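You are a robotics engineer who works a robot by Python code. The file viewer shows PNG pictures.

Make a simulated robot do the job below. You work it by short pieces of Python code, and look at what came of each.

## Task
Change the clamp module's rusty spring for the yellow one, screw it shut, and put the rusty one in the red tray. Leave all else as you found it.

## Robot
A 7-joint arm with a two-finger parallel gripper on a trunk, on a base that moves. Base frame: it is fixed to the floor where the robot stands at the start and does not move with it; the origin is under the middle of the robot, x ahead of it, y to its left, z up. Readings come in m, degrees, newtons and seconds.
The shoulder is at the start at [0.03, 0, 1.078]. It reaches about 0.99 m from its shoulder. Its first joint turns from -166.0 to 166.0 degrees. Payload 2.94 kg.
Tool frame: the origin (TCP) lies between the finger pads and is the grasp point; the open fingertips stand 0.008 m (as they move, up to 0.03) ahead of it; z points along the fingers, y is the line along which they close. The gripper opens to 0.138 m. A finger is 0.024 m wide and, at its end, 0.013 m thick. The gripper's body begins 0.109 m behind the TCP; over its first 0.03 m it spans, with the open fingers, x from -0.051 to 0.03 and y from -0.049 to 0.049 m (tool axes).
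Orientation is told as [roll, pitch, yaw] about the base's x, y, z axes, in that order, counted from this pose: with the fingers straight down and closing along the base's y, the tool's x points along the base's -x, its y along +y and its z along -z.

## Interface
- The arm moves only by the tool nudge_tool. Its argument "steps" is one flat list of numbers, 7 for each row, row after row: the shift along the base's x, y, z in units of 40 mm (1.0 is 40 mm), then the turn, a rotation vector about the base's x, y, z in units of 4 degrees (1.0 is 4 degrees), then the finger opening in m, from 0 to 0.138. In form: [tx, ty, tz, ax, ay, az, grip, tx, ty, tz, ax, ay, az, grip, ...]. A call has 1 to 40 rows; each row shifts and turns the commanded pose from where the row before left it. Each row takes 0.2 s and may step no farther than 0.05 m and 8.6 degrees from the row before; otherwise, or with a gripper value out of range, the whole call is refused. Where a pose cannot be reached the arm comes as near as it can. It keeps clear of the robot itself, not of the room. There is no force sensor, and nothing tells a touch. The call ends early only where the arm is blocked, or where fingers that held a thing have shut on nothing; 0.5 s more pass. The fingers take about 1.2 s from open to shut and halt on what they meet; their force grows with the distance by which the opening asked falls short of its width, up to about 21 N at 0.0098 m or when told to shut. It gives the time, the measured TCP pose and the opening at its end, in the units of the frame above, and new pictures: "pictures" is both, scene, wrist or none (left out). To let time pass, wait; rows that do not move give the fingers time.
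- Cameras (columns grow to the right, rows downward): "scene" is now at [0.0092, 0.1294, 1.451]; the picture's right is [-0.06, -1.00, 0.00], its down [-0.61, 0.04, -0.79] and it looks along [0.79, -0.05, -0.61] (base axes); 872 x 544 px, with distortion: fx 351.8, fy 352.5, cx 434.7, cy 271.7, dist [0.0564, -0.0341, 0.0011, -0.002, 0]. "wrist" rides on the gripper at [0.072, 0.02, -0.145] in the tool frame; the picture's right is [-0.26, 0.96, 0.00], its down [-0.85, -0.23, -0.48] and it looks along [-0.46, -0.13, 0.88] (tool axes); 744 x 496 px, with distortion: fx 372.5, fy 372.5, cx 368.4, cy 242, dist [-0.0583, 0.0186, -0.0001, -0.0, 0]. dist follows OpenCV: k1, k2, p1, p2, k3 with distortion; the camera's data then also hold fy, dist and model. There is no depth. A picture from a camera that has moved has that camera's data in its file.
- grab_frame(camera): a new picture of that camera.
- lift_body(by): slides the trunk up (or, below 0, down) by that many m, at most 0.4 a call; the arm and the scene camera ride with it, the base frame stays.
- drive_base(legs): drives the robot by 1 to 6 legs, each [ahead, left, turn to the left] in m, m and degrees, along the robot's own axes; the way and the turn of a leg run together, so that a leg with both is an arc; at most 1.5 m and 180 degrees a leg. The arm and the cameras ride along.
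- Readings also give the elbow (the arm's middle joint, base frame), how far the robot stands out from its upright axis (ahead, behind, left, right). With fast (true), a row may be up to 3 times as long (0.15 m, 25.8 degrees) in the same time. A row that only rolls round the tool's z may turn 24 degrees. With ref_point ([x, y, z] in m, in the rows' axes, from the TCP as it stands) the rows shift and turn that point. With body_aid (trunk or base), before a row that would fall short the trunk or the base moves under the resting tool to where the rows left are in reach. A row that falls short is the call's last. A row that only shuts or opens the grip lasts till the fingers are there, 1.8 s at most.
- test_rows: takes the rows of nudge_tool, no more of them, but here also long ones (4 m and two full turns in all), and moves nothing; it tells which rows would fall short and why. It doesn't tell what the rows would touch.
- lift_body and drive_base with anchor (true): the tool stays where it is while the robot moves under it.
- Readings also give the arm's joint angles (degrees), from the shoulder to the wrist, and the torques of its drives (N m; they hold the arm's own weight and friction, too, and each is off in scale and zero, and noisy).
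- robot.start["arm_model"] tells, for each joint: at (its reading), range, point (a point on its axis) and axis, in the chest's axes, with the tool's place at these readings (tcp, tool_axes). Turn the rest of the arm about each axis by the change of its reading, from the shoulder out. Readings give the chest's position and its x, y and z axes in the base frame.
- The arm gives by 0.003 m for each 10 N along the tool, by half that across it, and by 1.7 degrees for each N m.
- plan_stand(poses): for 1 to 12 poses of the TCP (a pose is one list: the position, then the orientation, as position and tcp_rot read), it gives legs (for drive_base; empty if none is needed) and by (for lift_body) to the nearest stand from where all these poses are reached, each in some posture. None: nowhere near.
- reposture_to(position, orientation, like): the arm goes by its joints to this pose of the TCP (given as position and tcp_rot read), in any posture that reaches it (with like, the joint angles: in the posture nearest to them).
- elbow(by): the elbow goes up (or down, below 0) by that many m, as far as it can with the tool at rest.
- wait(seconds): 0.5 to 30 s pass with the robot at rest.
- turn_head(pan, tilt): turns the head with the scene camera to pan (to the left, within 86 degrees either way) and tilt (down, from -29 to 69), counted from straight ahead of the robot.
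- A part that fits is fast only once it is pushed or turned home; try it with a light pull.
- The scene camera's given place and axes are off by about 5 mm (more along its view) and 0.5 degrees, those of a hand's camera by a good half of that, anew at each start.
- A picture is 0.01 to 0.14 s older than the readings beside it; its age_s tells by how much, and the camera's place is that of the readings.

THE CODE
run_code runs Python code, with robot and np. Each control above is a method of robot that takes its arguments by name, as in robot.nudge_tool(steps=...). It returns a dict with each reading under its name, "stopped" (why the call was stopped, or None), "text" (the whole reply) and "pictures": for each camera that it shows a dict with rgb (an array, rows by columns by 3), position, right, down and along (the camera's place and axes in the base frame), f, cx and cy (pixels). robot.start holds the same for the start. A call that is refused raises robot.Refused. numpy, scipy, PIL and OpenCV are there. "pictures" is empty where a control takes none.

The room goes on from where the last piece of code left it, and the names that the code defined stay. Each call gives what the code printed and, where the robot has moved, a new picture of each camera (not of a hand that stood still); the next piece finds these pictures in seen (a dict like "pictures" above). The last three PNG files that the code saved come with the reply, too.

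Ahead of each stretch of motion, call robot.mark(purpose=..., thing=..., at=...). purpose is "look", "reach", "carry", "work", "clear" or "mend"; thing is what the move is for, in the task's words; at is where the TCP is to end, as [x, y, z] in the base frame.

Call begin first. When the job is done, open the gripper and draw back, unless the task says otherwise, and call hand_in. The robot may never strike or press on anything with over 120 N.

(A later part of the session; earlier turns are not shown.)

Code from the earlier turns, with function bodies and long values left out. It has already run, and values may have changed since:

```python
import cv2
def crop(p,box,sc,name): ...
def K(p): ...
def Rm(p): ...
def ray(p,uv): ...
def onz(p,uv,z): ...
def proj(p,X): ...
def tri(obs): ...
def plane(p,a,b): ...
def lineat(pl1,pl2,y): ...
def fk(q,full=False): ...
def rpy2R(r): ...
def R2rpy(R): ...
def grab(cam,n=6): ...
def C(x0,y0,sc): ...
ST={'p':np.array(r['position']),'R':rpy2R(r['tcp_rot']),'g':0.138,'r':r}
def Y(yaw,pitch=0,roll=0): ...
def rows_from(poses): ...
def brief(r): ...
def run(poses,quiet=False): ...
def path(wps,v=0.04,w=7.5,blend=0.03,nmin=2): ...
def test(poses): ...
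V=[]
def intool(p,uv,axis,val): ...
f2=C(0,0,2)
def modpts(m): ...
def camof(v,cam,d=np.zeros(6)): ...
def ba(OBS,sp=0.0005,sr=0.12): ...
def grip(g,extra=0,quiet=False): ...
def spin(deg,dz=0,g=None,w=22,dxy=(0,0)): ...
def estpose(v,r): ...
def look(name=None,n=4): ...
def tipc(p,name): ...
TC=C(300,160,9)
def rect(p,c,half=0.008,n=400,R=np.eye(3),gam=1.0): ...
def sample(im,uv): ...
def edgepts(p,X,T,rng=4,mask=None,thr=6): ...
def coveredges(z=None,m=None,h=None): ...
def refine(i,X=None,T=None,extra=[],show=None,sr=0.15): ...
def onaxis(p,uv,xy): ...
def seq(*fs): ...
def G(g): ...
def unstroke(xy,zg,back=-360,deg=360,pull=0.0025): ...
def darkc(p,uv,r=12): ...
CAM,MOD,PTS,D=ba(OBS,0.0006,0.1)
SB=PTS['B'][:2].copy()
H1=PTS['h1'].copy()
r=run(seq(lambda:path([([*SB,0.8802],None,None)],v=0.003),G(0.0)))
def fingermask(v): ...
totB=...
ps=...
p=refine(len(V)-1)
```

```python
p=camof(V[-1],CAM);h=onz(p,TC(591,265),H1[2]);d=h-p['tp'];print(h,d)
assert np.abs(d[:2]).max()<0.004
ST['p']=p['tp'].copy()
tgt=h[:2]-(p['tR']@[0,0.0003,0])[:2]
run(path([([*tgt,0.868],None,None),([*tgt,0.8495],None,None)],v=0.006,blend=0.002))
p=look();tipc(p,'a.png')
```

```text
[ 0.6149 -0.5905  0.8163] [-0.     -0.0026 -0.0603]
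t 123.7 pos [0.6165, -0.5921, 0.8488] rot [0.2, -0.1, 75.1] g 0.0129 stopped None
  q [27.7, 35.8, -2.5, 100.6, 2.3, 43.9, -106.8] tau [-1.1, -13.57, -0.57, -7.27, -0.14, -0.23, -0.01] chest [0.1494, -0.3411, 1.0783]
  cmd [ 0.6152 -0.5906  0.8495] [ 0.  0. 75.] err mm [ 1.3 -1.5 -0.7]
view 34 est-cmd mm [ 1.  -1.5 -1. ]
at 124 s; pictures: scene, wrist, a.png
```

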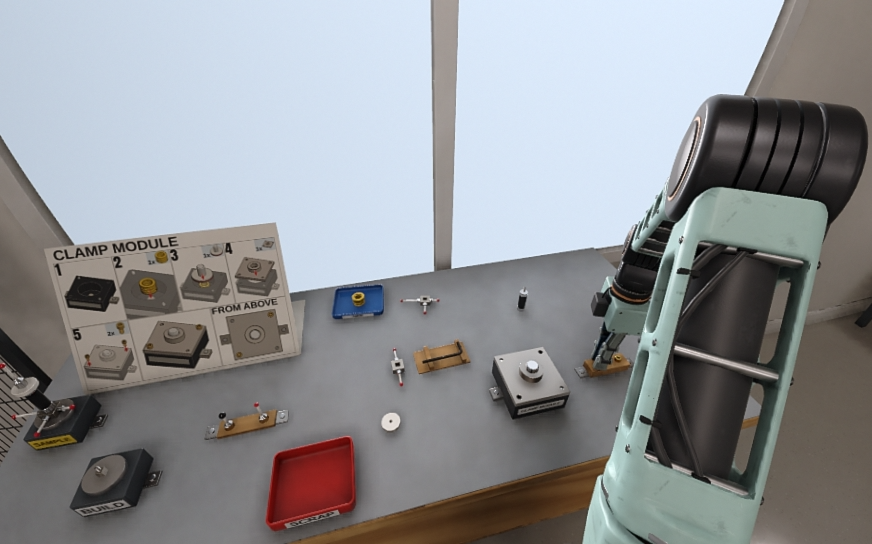

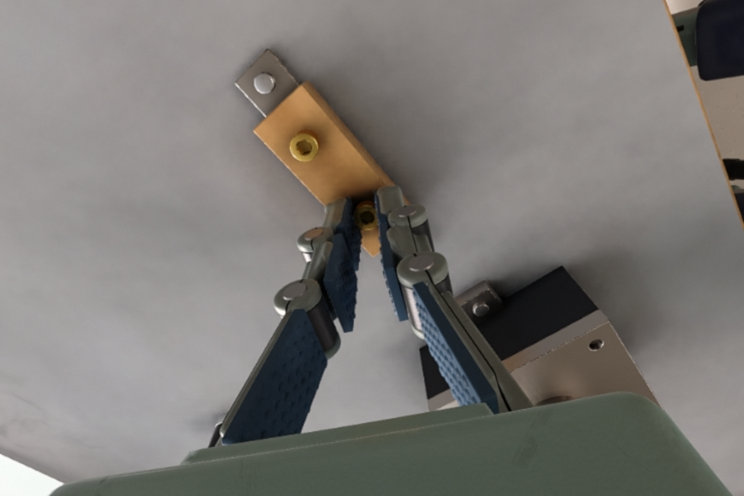

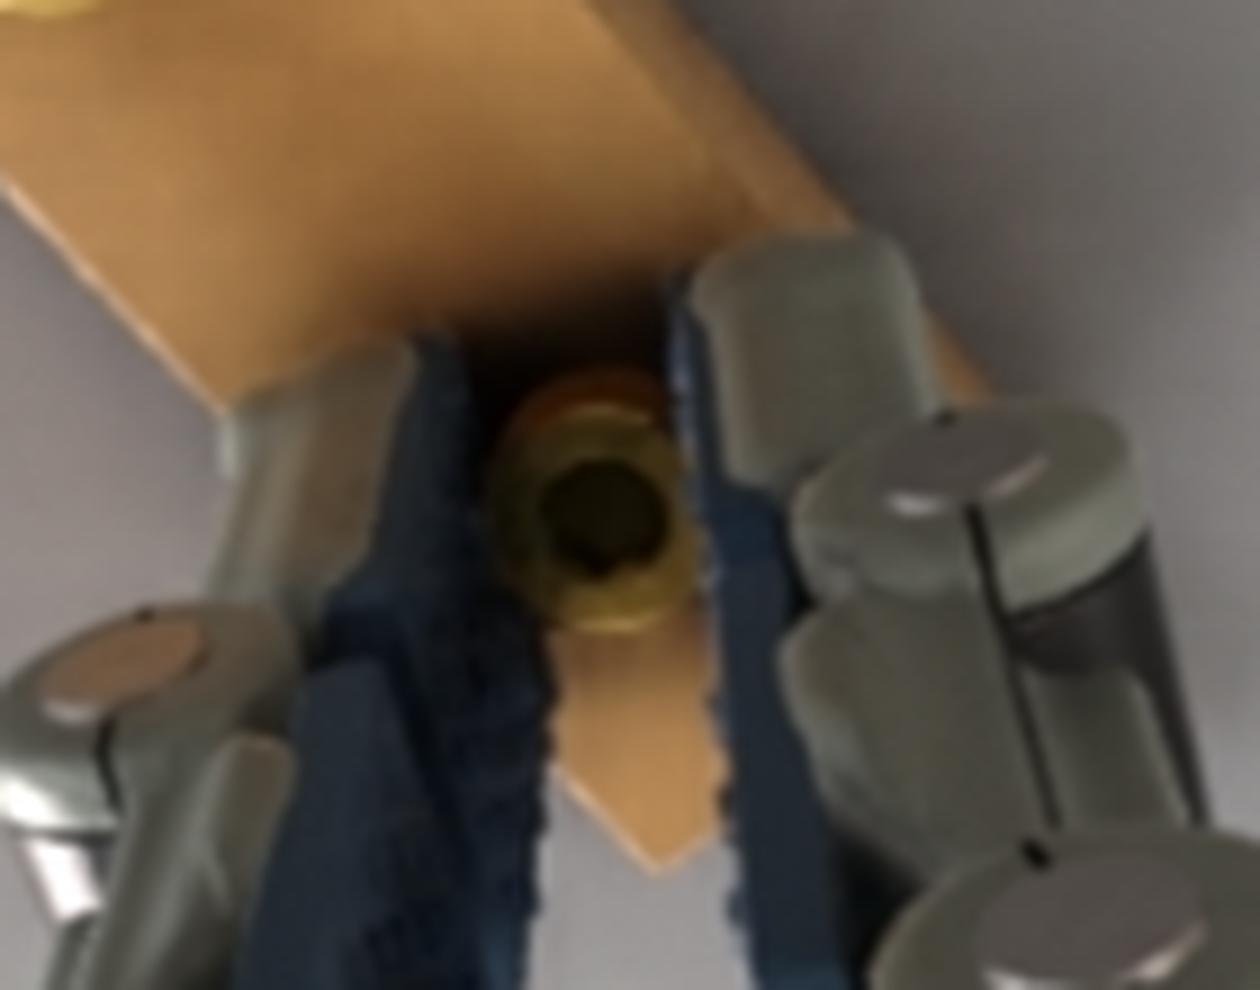

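```python
ST['p']=ST['p']+np.array([0.0006,-0.0018,-0.0011])
MC=MOD[:2].copy();MY=MOD[2]
robot.mark(purpose="clear",thing="rear screw",at=[*H1[:2],0.88])
grip(0.024);p=look();tipc(p,'a.png')
robot.mark(purpose="reach",thing="clamp module's cover",at=[*MC,0.882])
run(path([([*H1[:2],0.885],Y(70),0.026),([0.605,-0.55,0.93],Y(50),0.05),([*MC,0.935],Y(15),0.062),([*MC,0.905],Y(MY),0.062)],w=8.3,v=0.03,blend=0.018))
p=look('b.png');p=refine(len(V)-1)
```

```text
t 124.5 pos [0.6169, -0.5918, 0.8496] rot [0.1, 0.0, 75.1] g 0.0237 stopped None
  q [27.7, 35.8, -2.6, 100.4, 2.2, 44.0, -106.7] tau [-1.0, -12.78, -0.56, -5.87, -0.08, 0.03, -0.02] chest [0.1494, -0.3411, 1.0784]
  cmd [ 0.6158 -0.5924  0.8484] [ 0.  0. 75.] err mm [1.1 0.6 1.2]
view 35 est-cmd mm [ 1.3 -0.3  0.7]
t 127.1 pos [0.5777, -0.4273, 0.9073] rot [0.0, 0.2, 9.1] g 0.0623 stopped None
  q [1.3, 18.3, -12.2, 118.7, 5.6, 43.7, -26.5] tau [-0.6, -10.21, -0.63, -6.68, 0.06, 0.16, -0.09] chest [0.1496, -0.3412, 1.0784]
  cmd [ 0.5782 -0.4279  0.905 ] [0.   0.   9.29] err mm [-0.5  0.6  2.3]
view 36 est-cmd mm [-0.4 -0.2  2.1]
refine 36 n 97 med 0.3 d [ 0.7   0.37 -1.88] [0.02 0.19 0.69] tcp [ 0.5785 -0.4277  0.9052] rpy [0.12 0.4  9.83]
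at 127 s; pictures: scene, wrist, a.png, b.png
```

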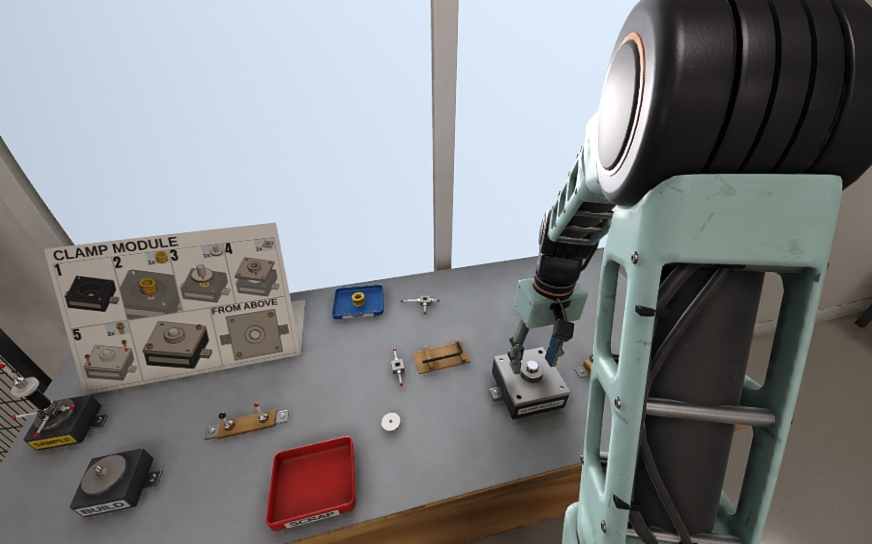

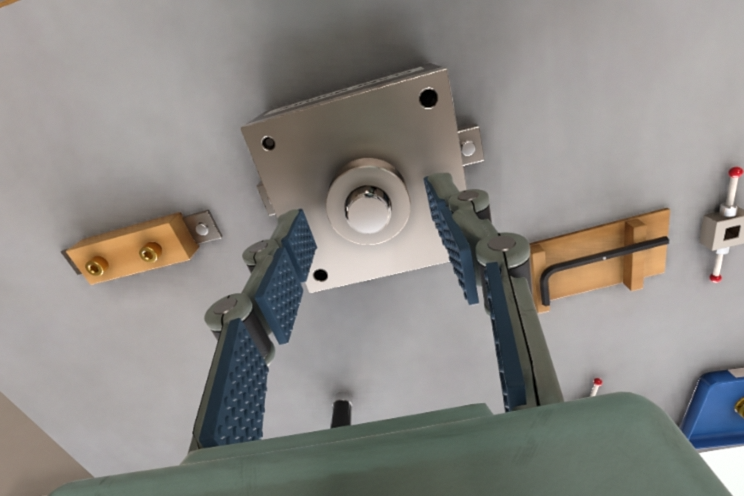

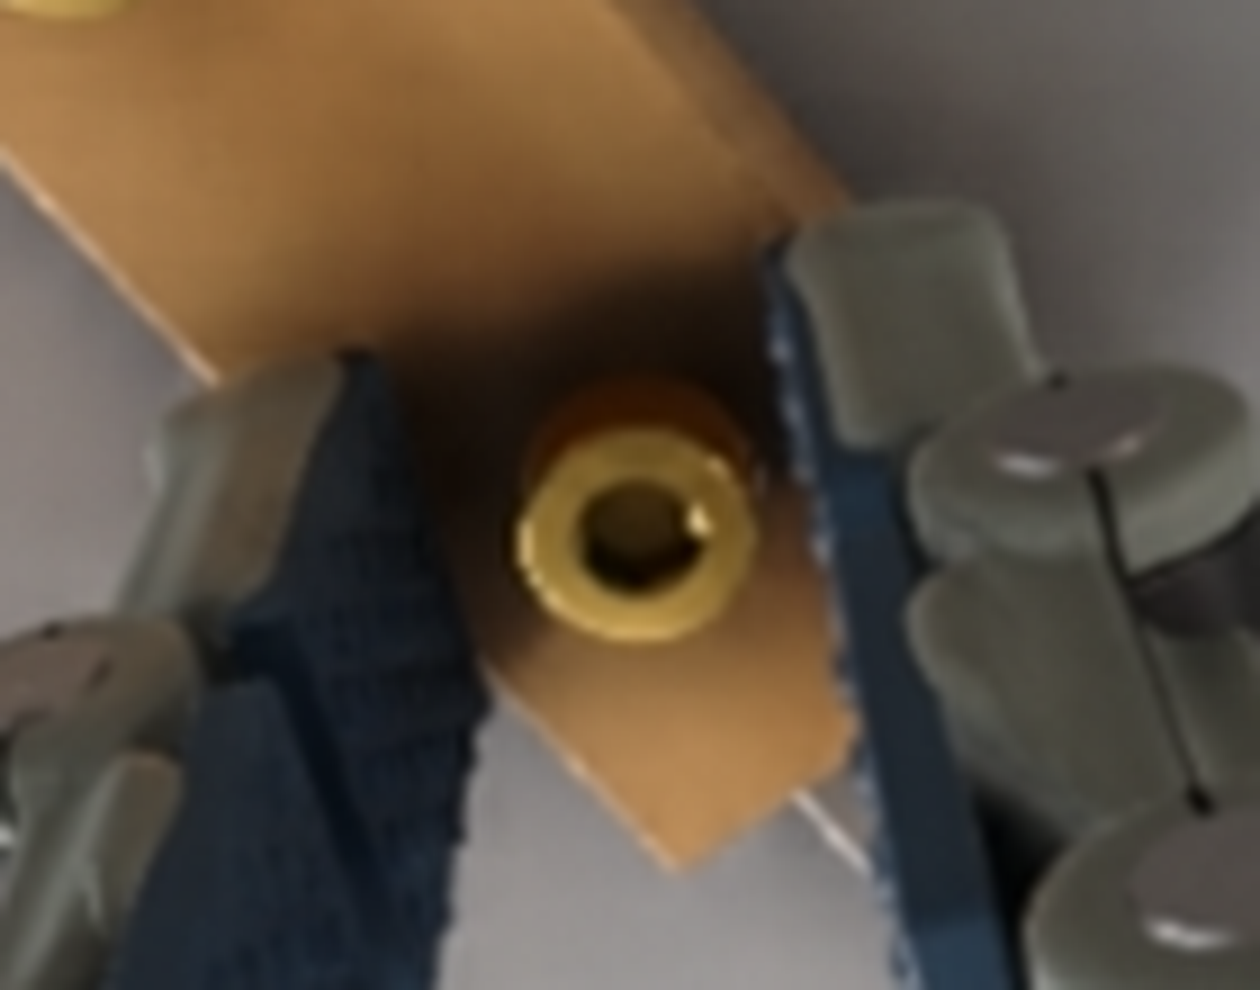

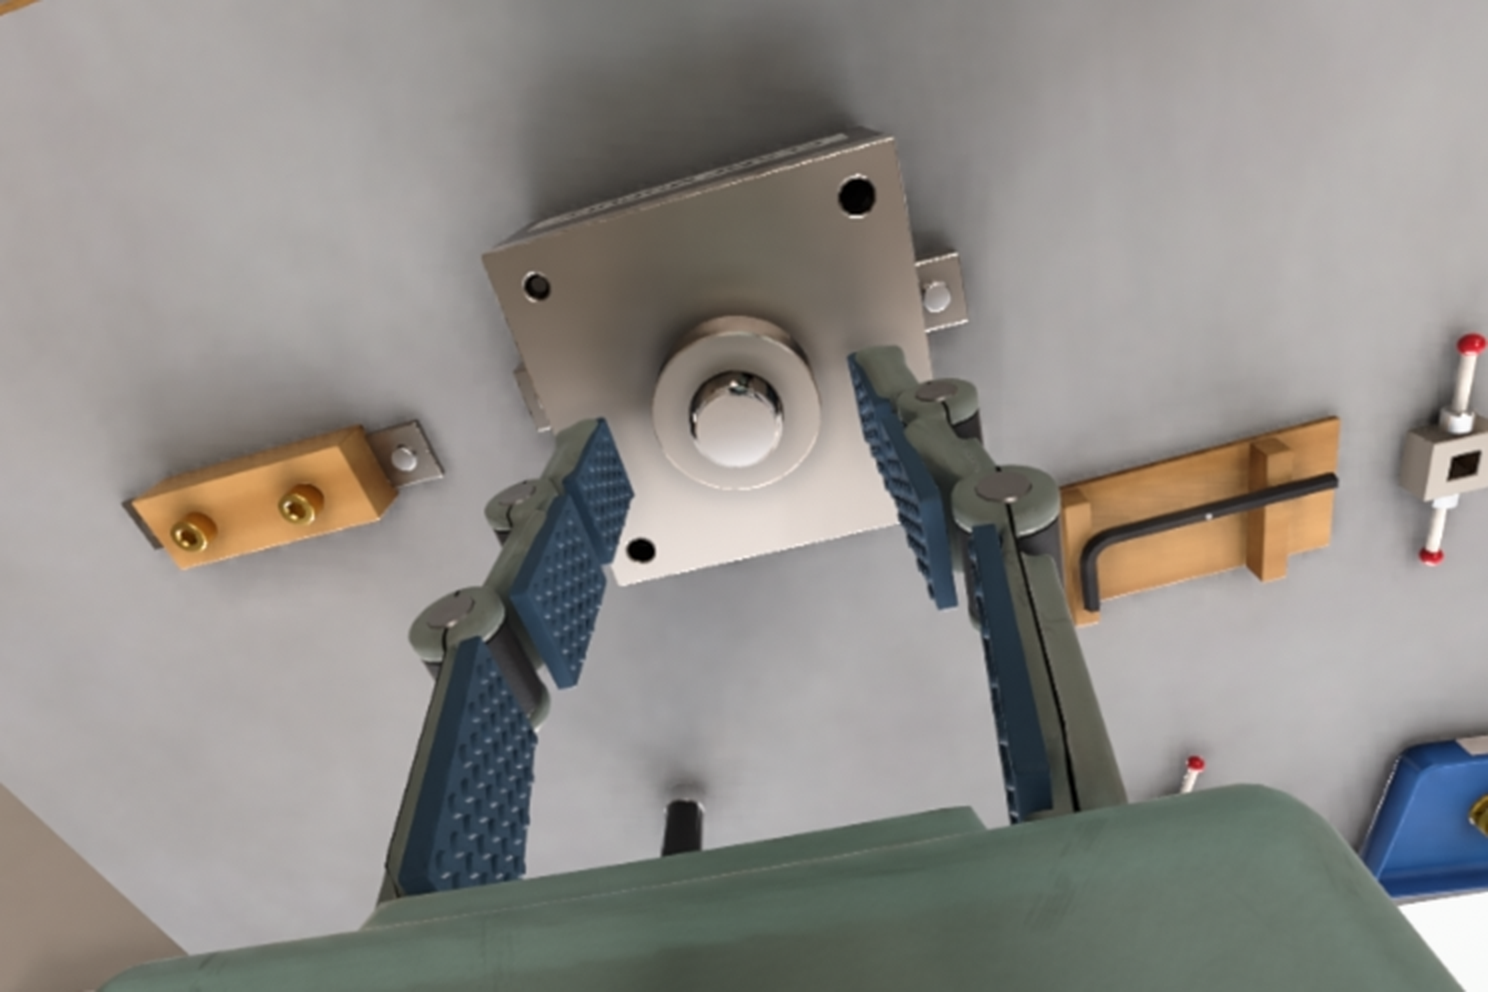

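```python
print('tips',intool(p,f2(604,418),0,.0117),intool(p,f2(634,495),0,-.0117),intool(p,f2(848,357),0,.0117))
r=run(seq(lambda:path([([*MC,0.8812],None,0.056)],v=0.008),G(0.0)))
p=look('a.png');p=refine(len(V)-1);iCoverRef=len(V)-1
```

```text
tips [ 0.0117 -0.0317  0.0299] [-0.0117 -0.0316  0.03  ] [0.0117 0.0315 0.0292]
t 129.4 pos [0.579, -0.4273, 0.8831] rot [0.1, -0.1, 9.3] g 0.0457 stopped None
  q [1.9, 20.9, -11.6, 119.7, 6.6, 39.8, -27.3] tau [-1.07, -9.02, -0.7, -4.81, -0.08, -0.08, 0.04] chest [0.1492, -0.3412, 1.0784]
  cmd [ 0.5782 -0.4279  0.8812] [0.   0.   9.29] err mm [0.8 0.6 1.9]
view 37 est-cmd mm [0.9 0.4 2.6]
refine 37 n 95 med 0.32 d [ 0.08 -0.08 -1.08] [-0.02  0.27  0.64] tcp [ 0.5792 -0.4275  0.8827] rpy [0.09 0.15 9.88]
at 129 s; pictures: scene, wrist, a.png
```

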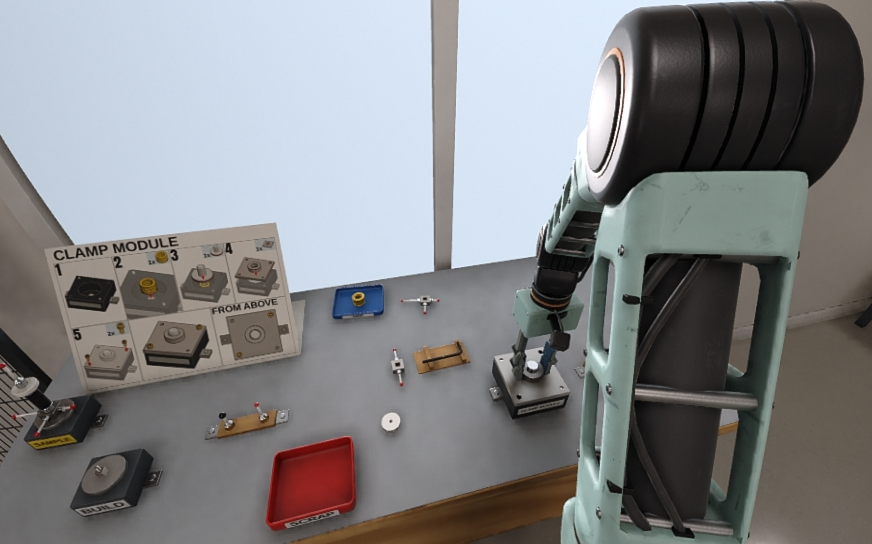

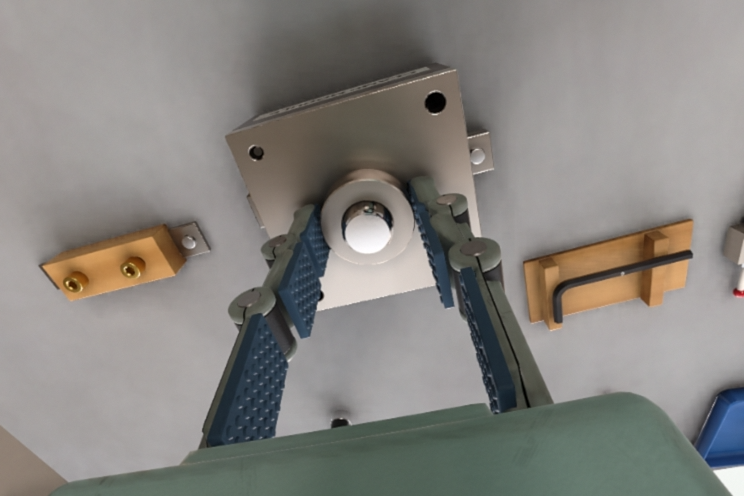

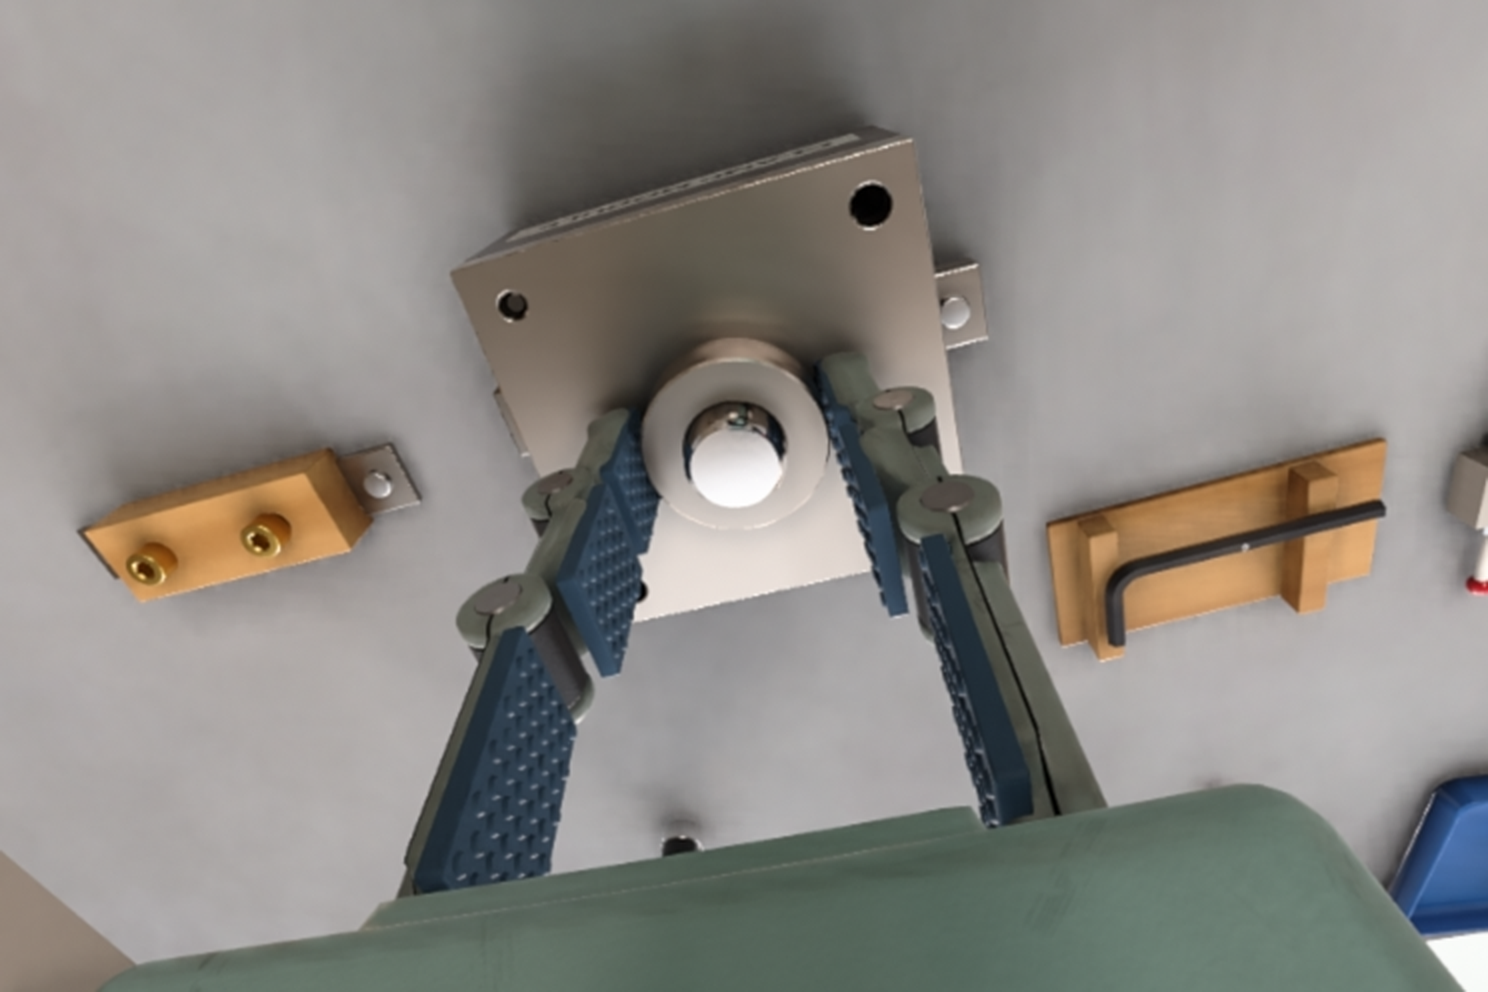

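```python
PC=np.array([0.511,-0.272])
robot.mark(purpose="carry",thing="clamp module's cover",at=[*PC,0.839])
run(path([([*MC,0.935],None,None)],v=0.01))
p=look('a.png')
```

```text
t 131.6 pos [0.5788, -0.4275, 0.9364] rot [0.1, 0.0, 9.3] g 0.0457 stopped None
  q [1.0, 15.2, -12.4, 117.3, 4.4, 47.9, -25.4] tau [-0.73, -13.67, -0.69, -9.54, -0.03, 0.01, -0.08] chest [0.1507, -0.3394, 1.0781]
  cmd [ 0.5782 -0.4279  0.935 ] [0.   0.   9.29] err mm [0.6 0.4 1.4]
view 38 est-cmd mm [ 0.2 -0.   0.4]
at 132 s; pictures: scene, wrist, a.png
```

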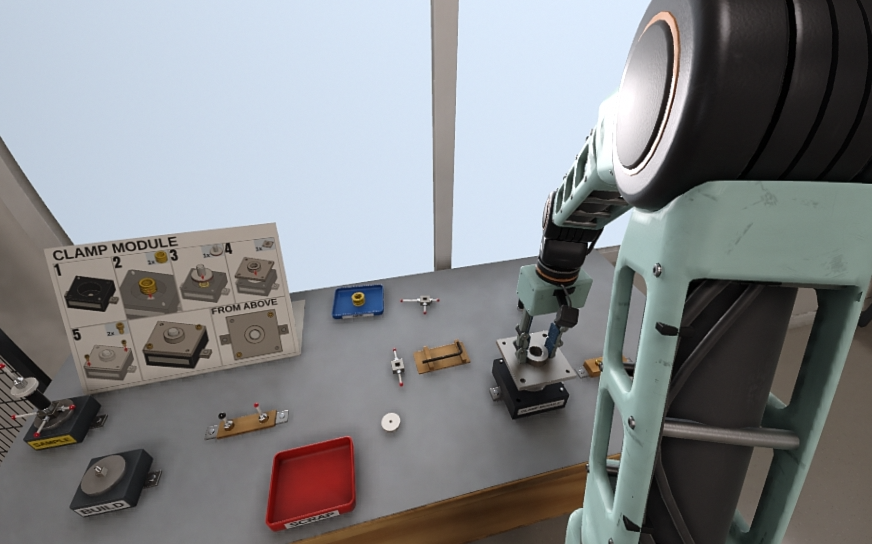

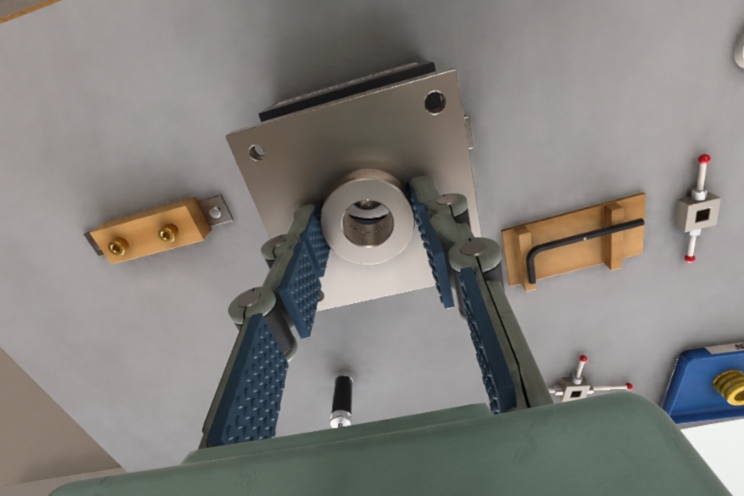

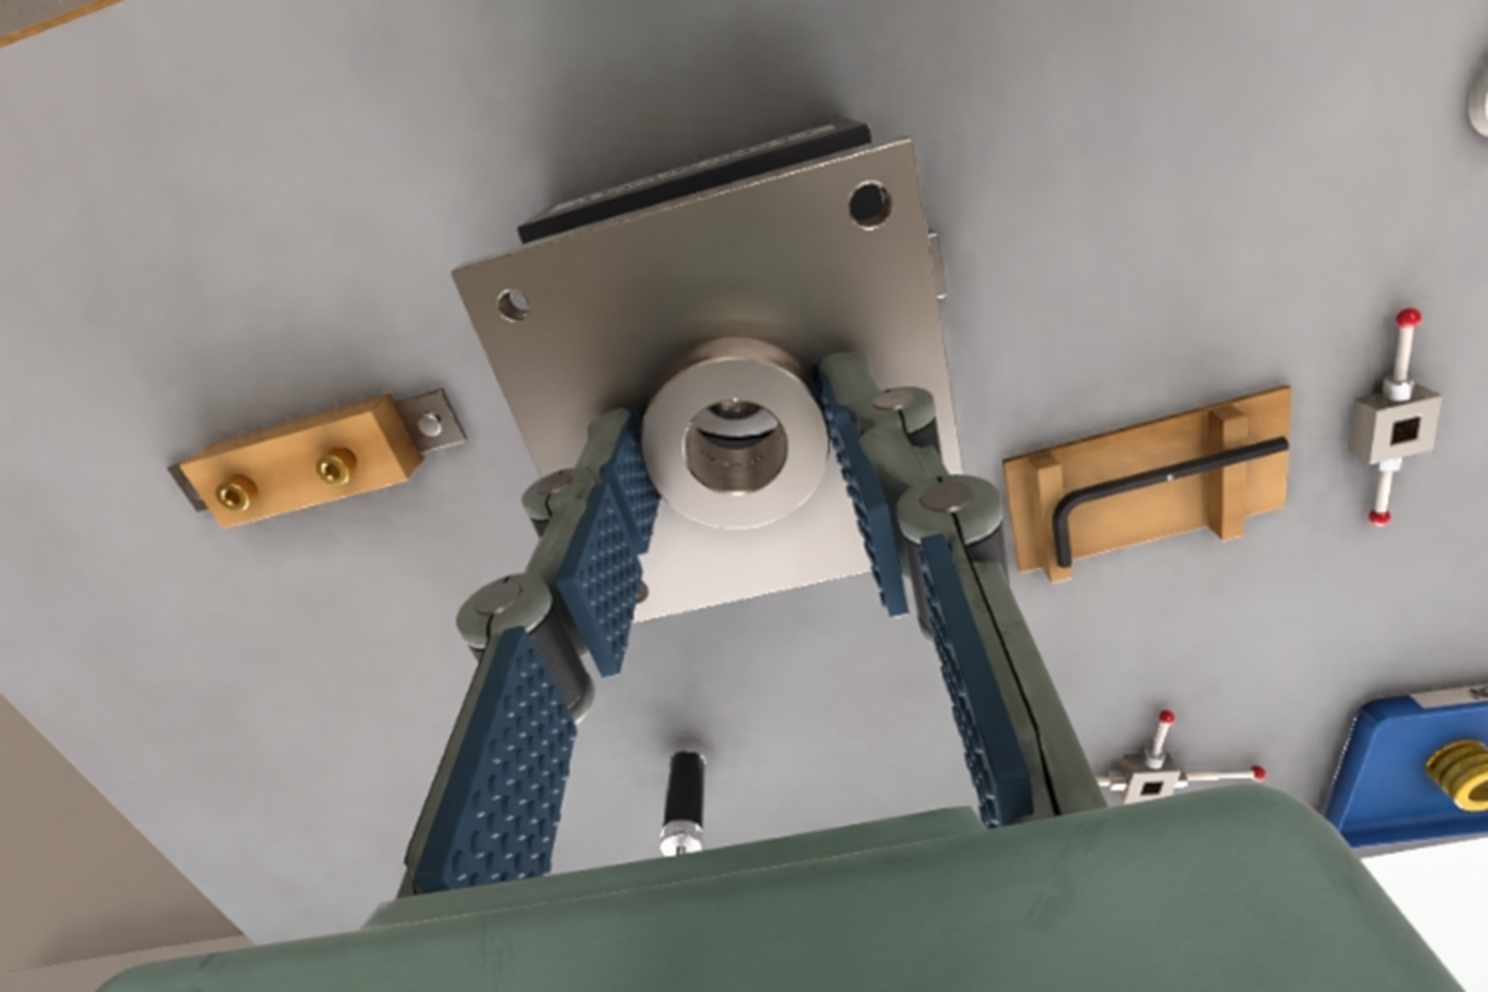

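```python
run(seq(lambda:path([([*PC,0.935],None,None),([*PC,0.850],None,None)],v=0.025,blend=0.03)))
p=look('a.png')
run(path([([*PC,0.8378],None,None)],v=0.004))
p=look('b.png')
```

```text
t 134.7 pos [0.5124, -0.271, 0.8501] rot [0.1, 0.0, 9.3] g 0.0457 stopped None
  q [-17.8, 17.2, -5.9, 133.9, 3.7, 29.0, -0.6] tau [-0.84, -12.18, -0.52, -7.32, -0.01, 0.12, -0.06] chest [0.1506, -0.3393, 1.0783]
  cmd [ 0.511 -0.272  0.85 ] [0.   0.   9.29] err mm [1.4 1.  0.1]
view 39 est-cmd mm [0.4 2.  0.1]
t 135.9 pos [0.5111, -0.271, 0.8411] rot [0.1, -0.1, 9.3] g 0.0457 stopped None
  q [-17.5, 18.7, -5.7, 134.2, 4.0, 27.1, -0.9] tau [-0.63, -10.62, -0.1, -6.7, 0.09, -0.01, -0.16] chest [0.1504, -0.3393, 1.0784]
  cmd [ 0.511  -0.272   0.8378] [0.   0.   9.29] err mm [0.1 1.  3.3]
view 40 est-cmd mm [-0.1  0.9  2.7]
at 136 s; pictures: scene, wrist, a.png, b.png
```

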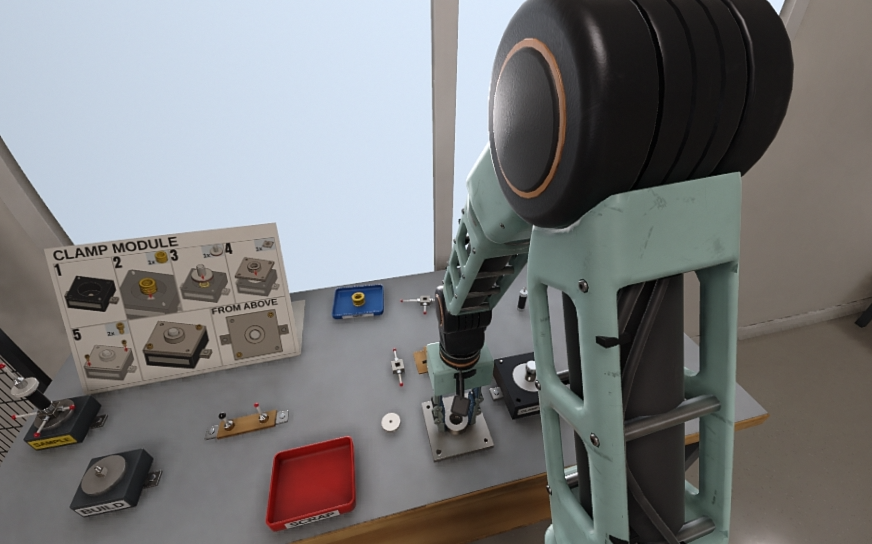

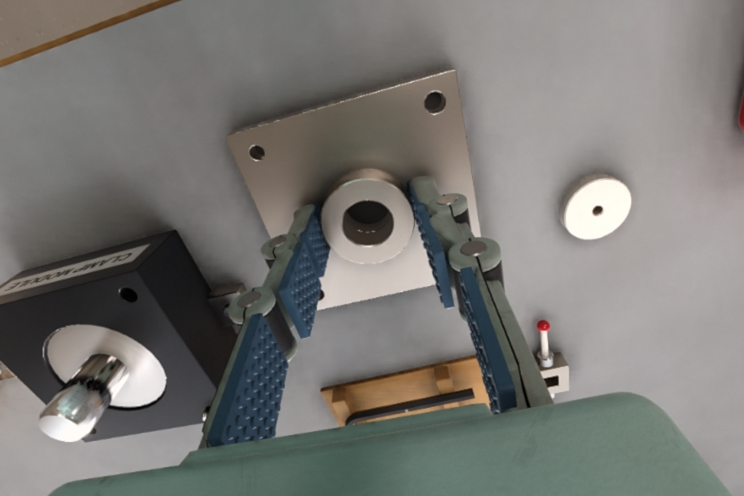

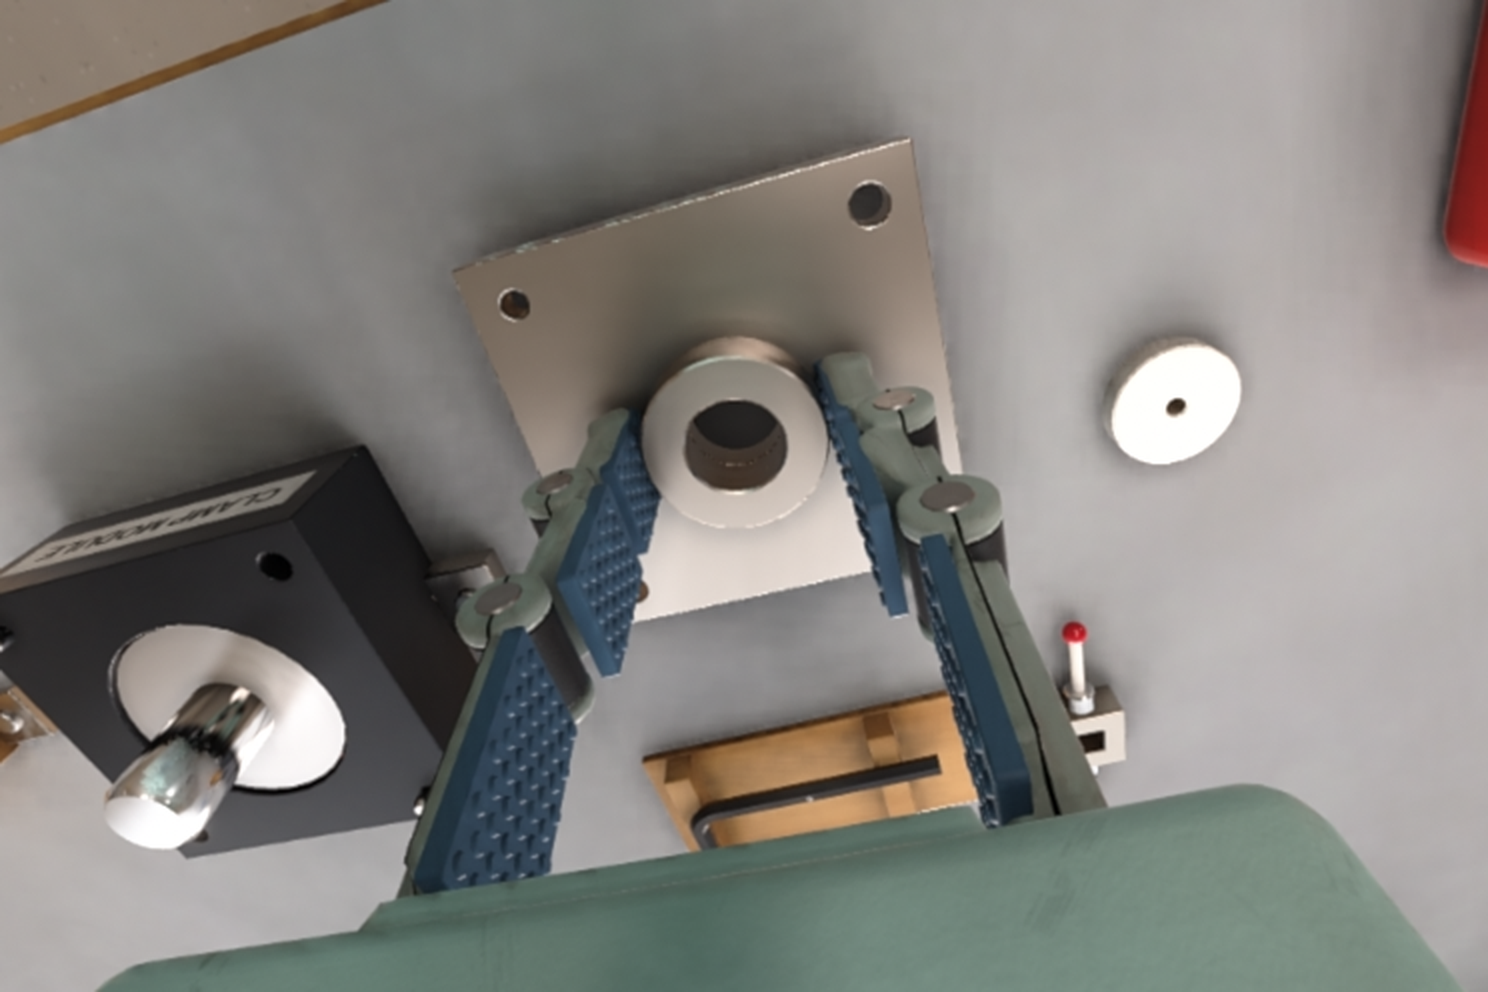

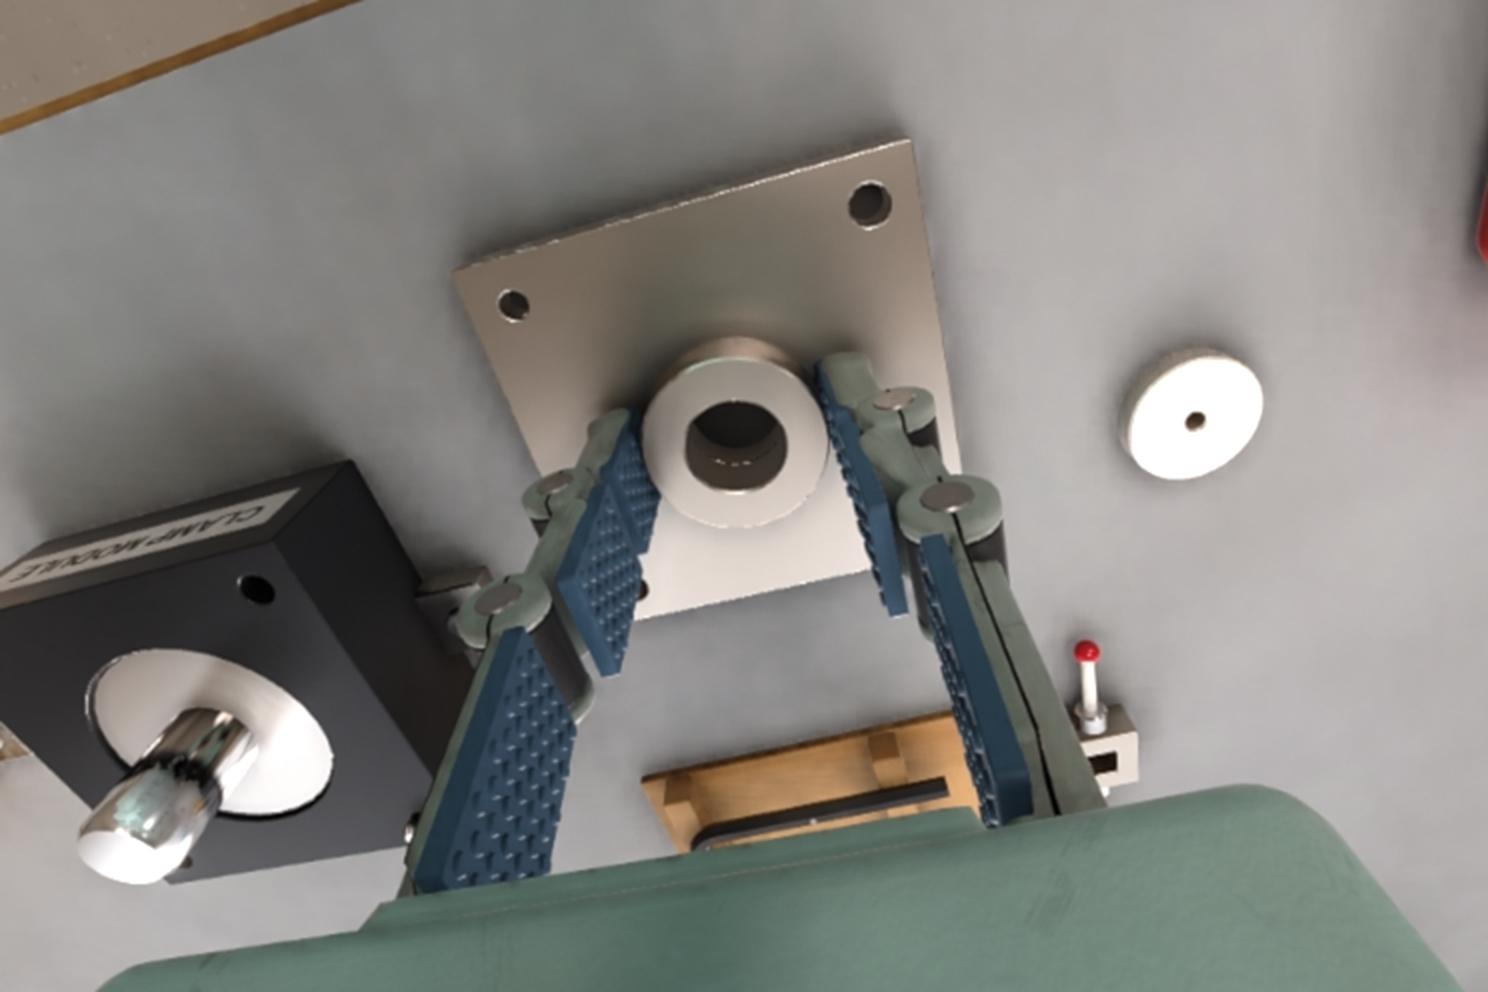

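```python
robot.mark(purpose="clear",thing="clamp module's cover",at=[*PC,0.88])
run([(ST['p']-[0,0,0.001],ST['R'],0.0),(ST['p']-[0,0,0.001],ST['R'],0.058)])
p=look();iCoverPark=len(V)-1
robot.mark(purpose="reach",thing="clamp module's piston",at=[*MC,0.88])
run(path([([*PC,0.90],None,None),([0.545,-0.35,0.932],None,0.048),([*MC,0.93],None,0.04),([*MC,0.8785],None,0.036)],v=0.025,blend=0.025))
p=look('a.png')
X,T=coveredges(z=0.8403);p=refine(len(V)-1,X,T);crop(p,(280,130,460,300),7,'b.png')
```

```text
t 136.6 pos [0.5108, -0.2707, 0.8377] rot [0.1, -0.1, 9.3] g 0.0574 stopped None
  q [-17.4, 19.1, -5.6, 134.0, 4.1, 26.9, -1.0] tau [-0.95, -8.29, -0.28, -4.48, 0.02, -0.07, -0.06] chest [0.1494, -0.3403, 1.0785]
  cmd [ 0.511  -0.272   0.8368] [0.   0.   9.29] err mm [-0.2  1.3  0.9]
view 41 est-cmd mm [0.5 1.4 1.9]
t 139.9 pos [0.5757, -0.4274, 0.878] rot [0.0, -0.2, 9.4] g 0.0377 stopped None
  q [1.3, 21.3, -12.5, 120.4, 7.3, 38.8, -28.3] tau [-0.77, -10.64, -0.68, -5.89, 0.04, 0.0, -0.08] chest [0.1497, -0.3402, 1.0784]
  cmd [ 0.5782 -0.4279  0.8785] [0.   0.   9.29] err mm [-2.5  0.5 -0.5]
view 42 est-cmd mm [-2.  -0.   0.1]
refine 42 n 108 med 0.11 d [ 0.57 -0.53  0.39] [-0.   -0.02 -0.06] tcp [ 0.5768 -0.4284  0.879 ] rpy [ 0.05 -0.2   9.26]
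at 140 s; pictures: scene, wrist, a.png, b.png
```

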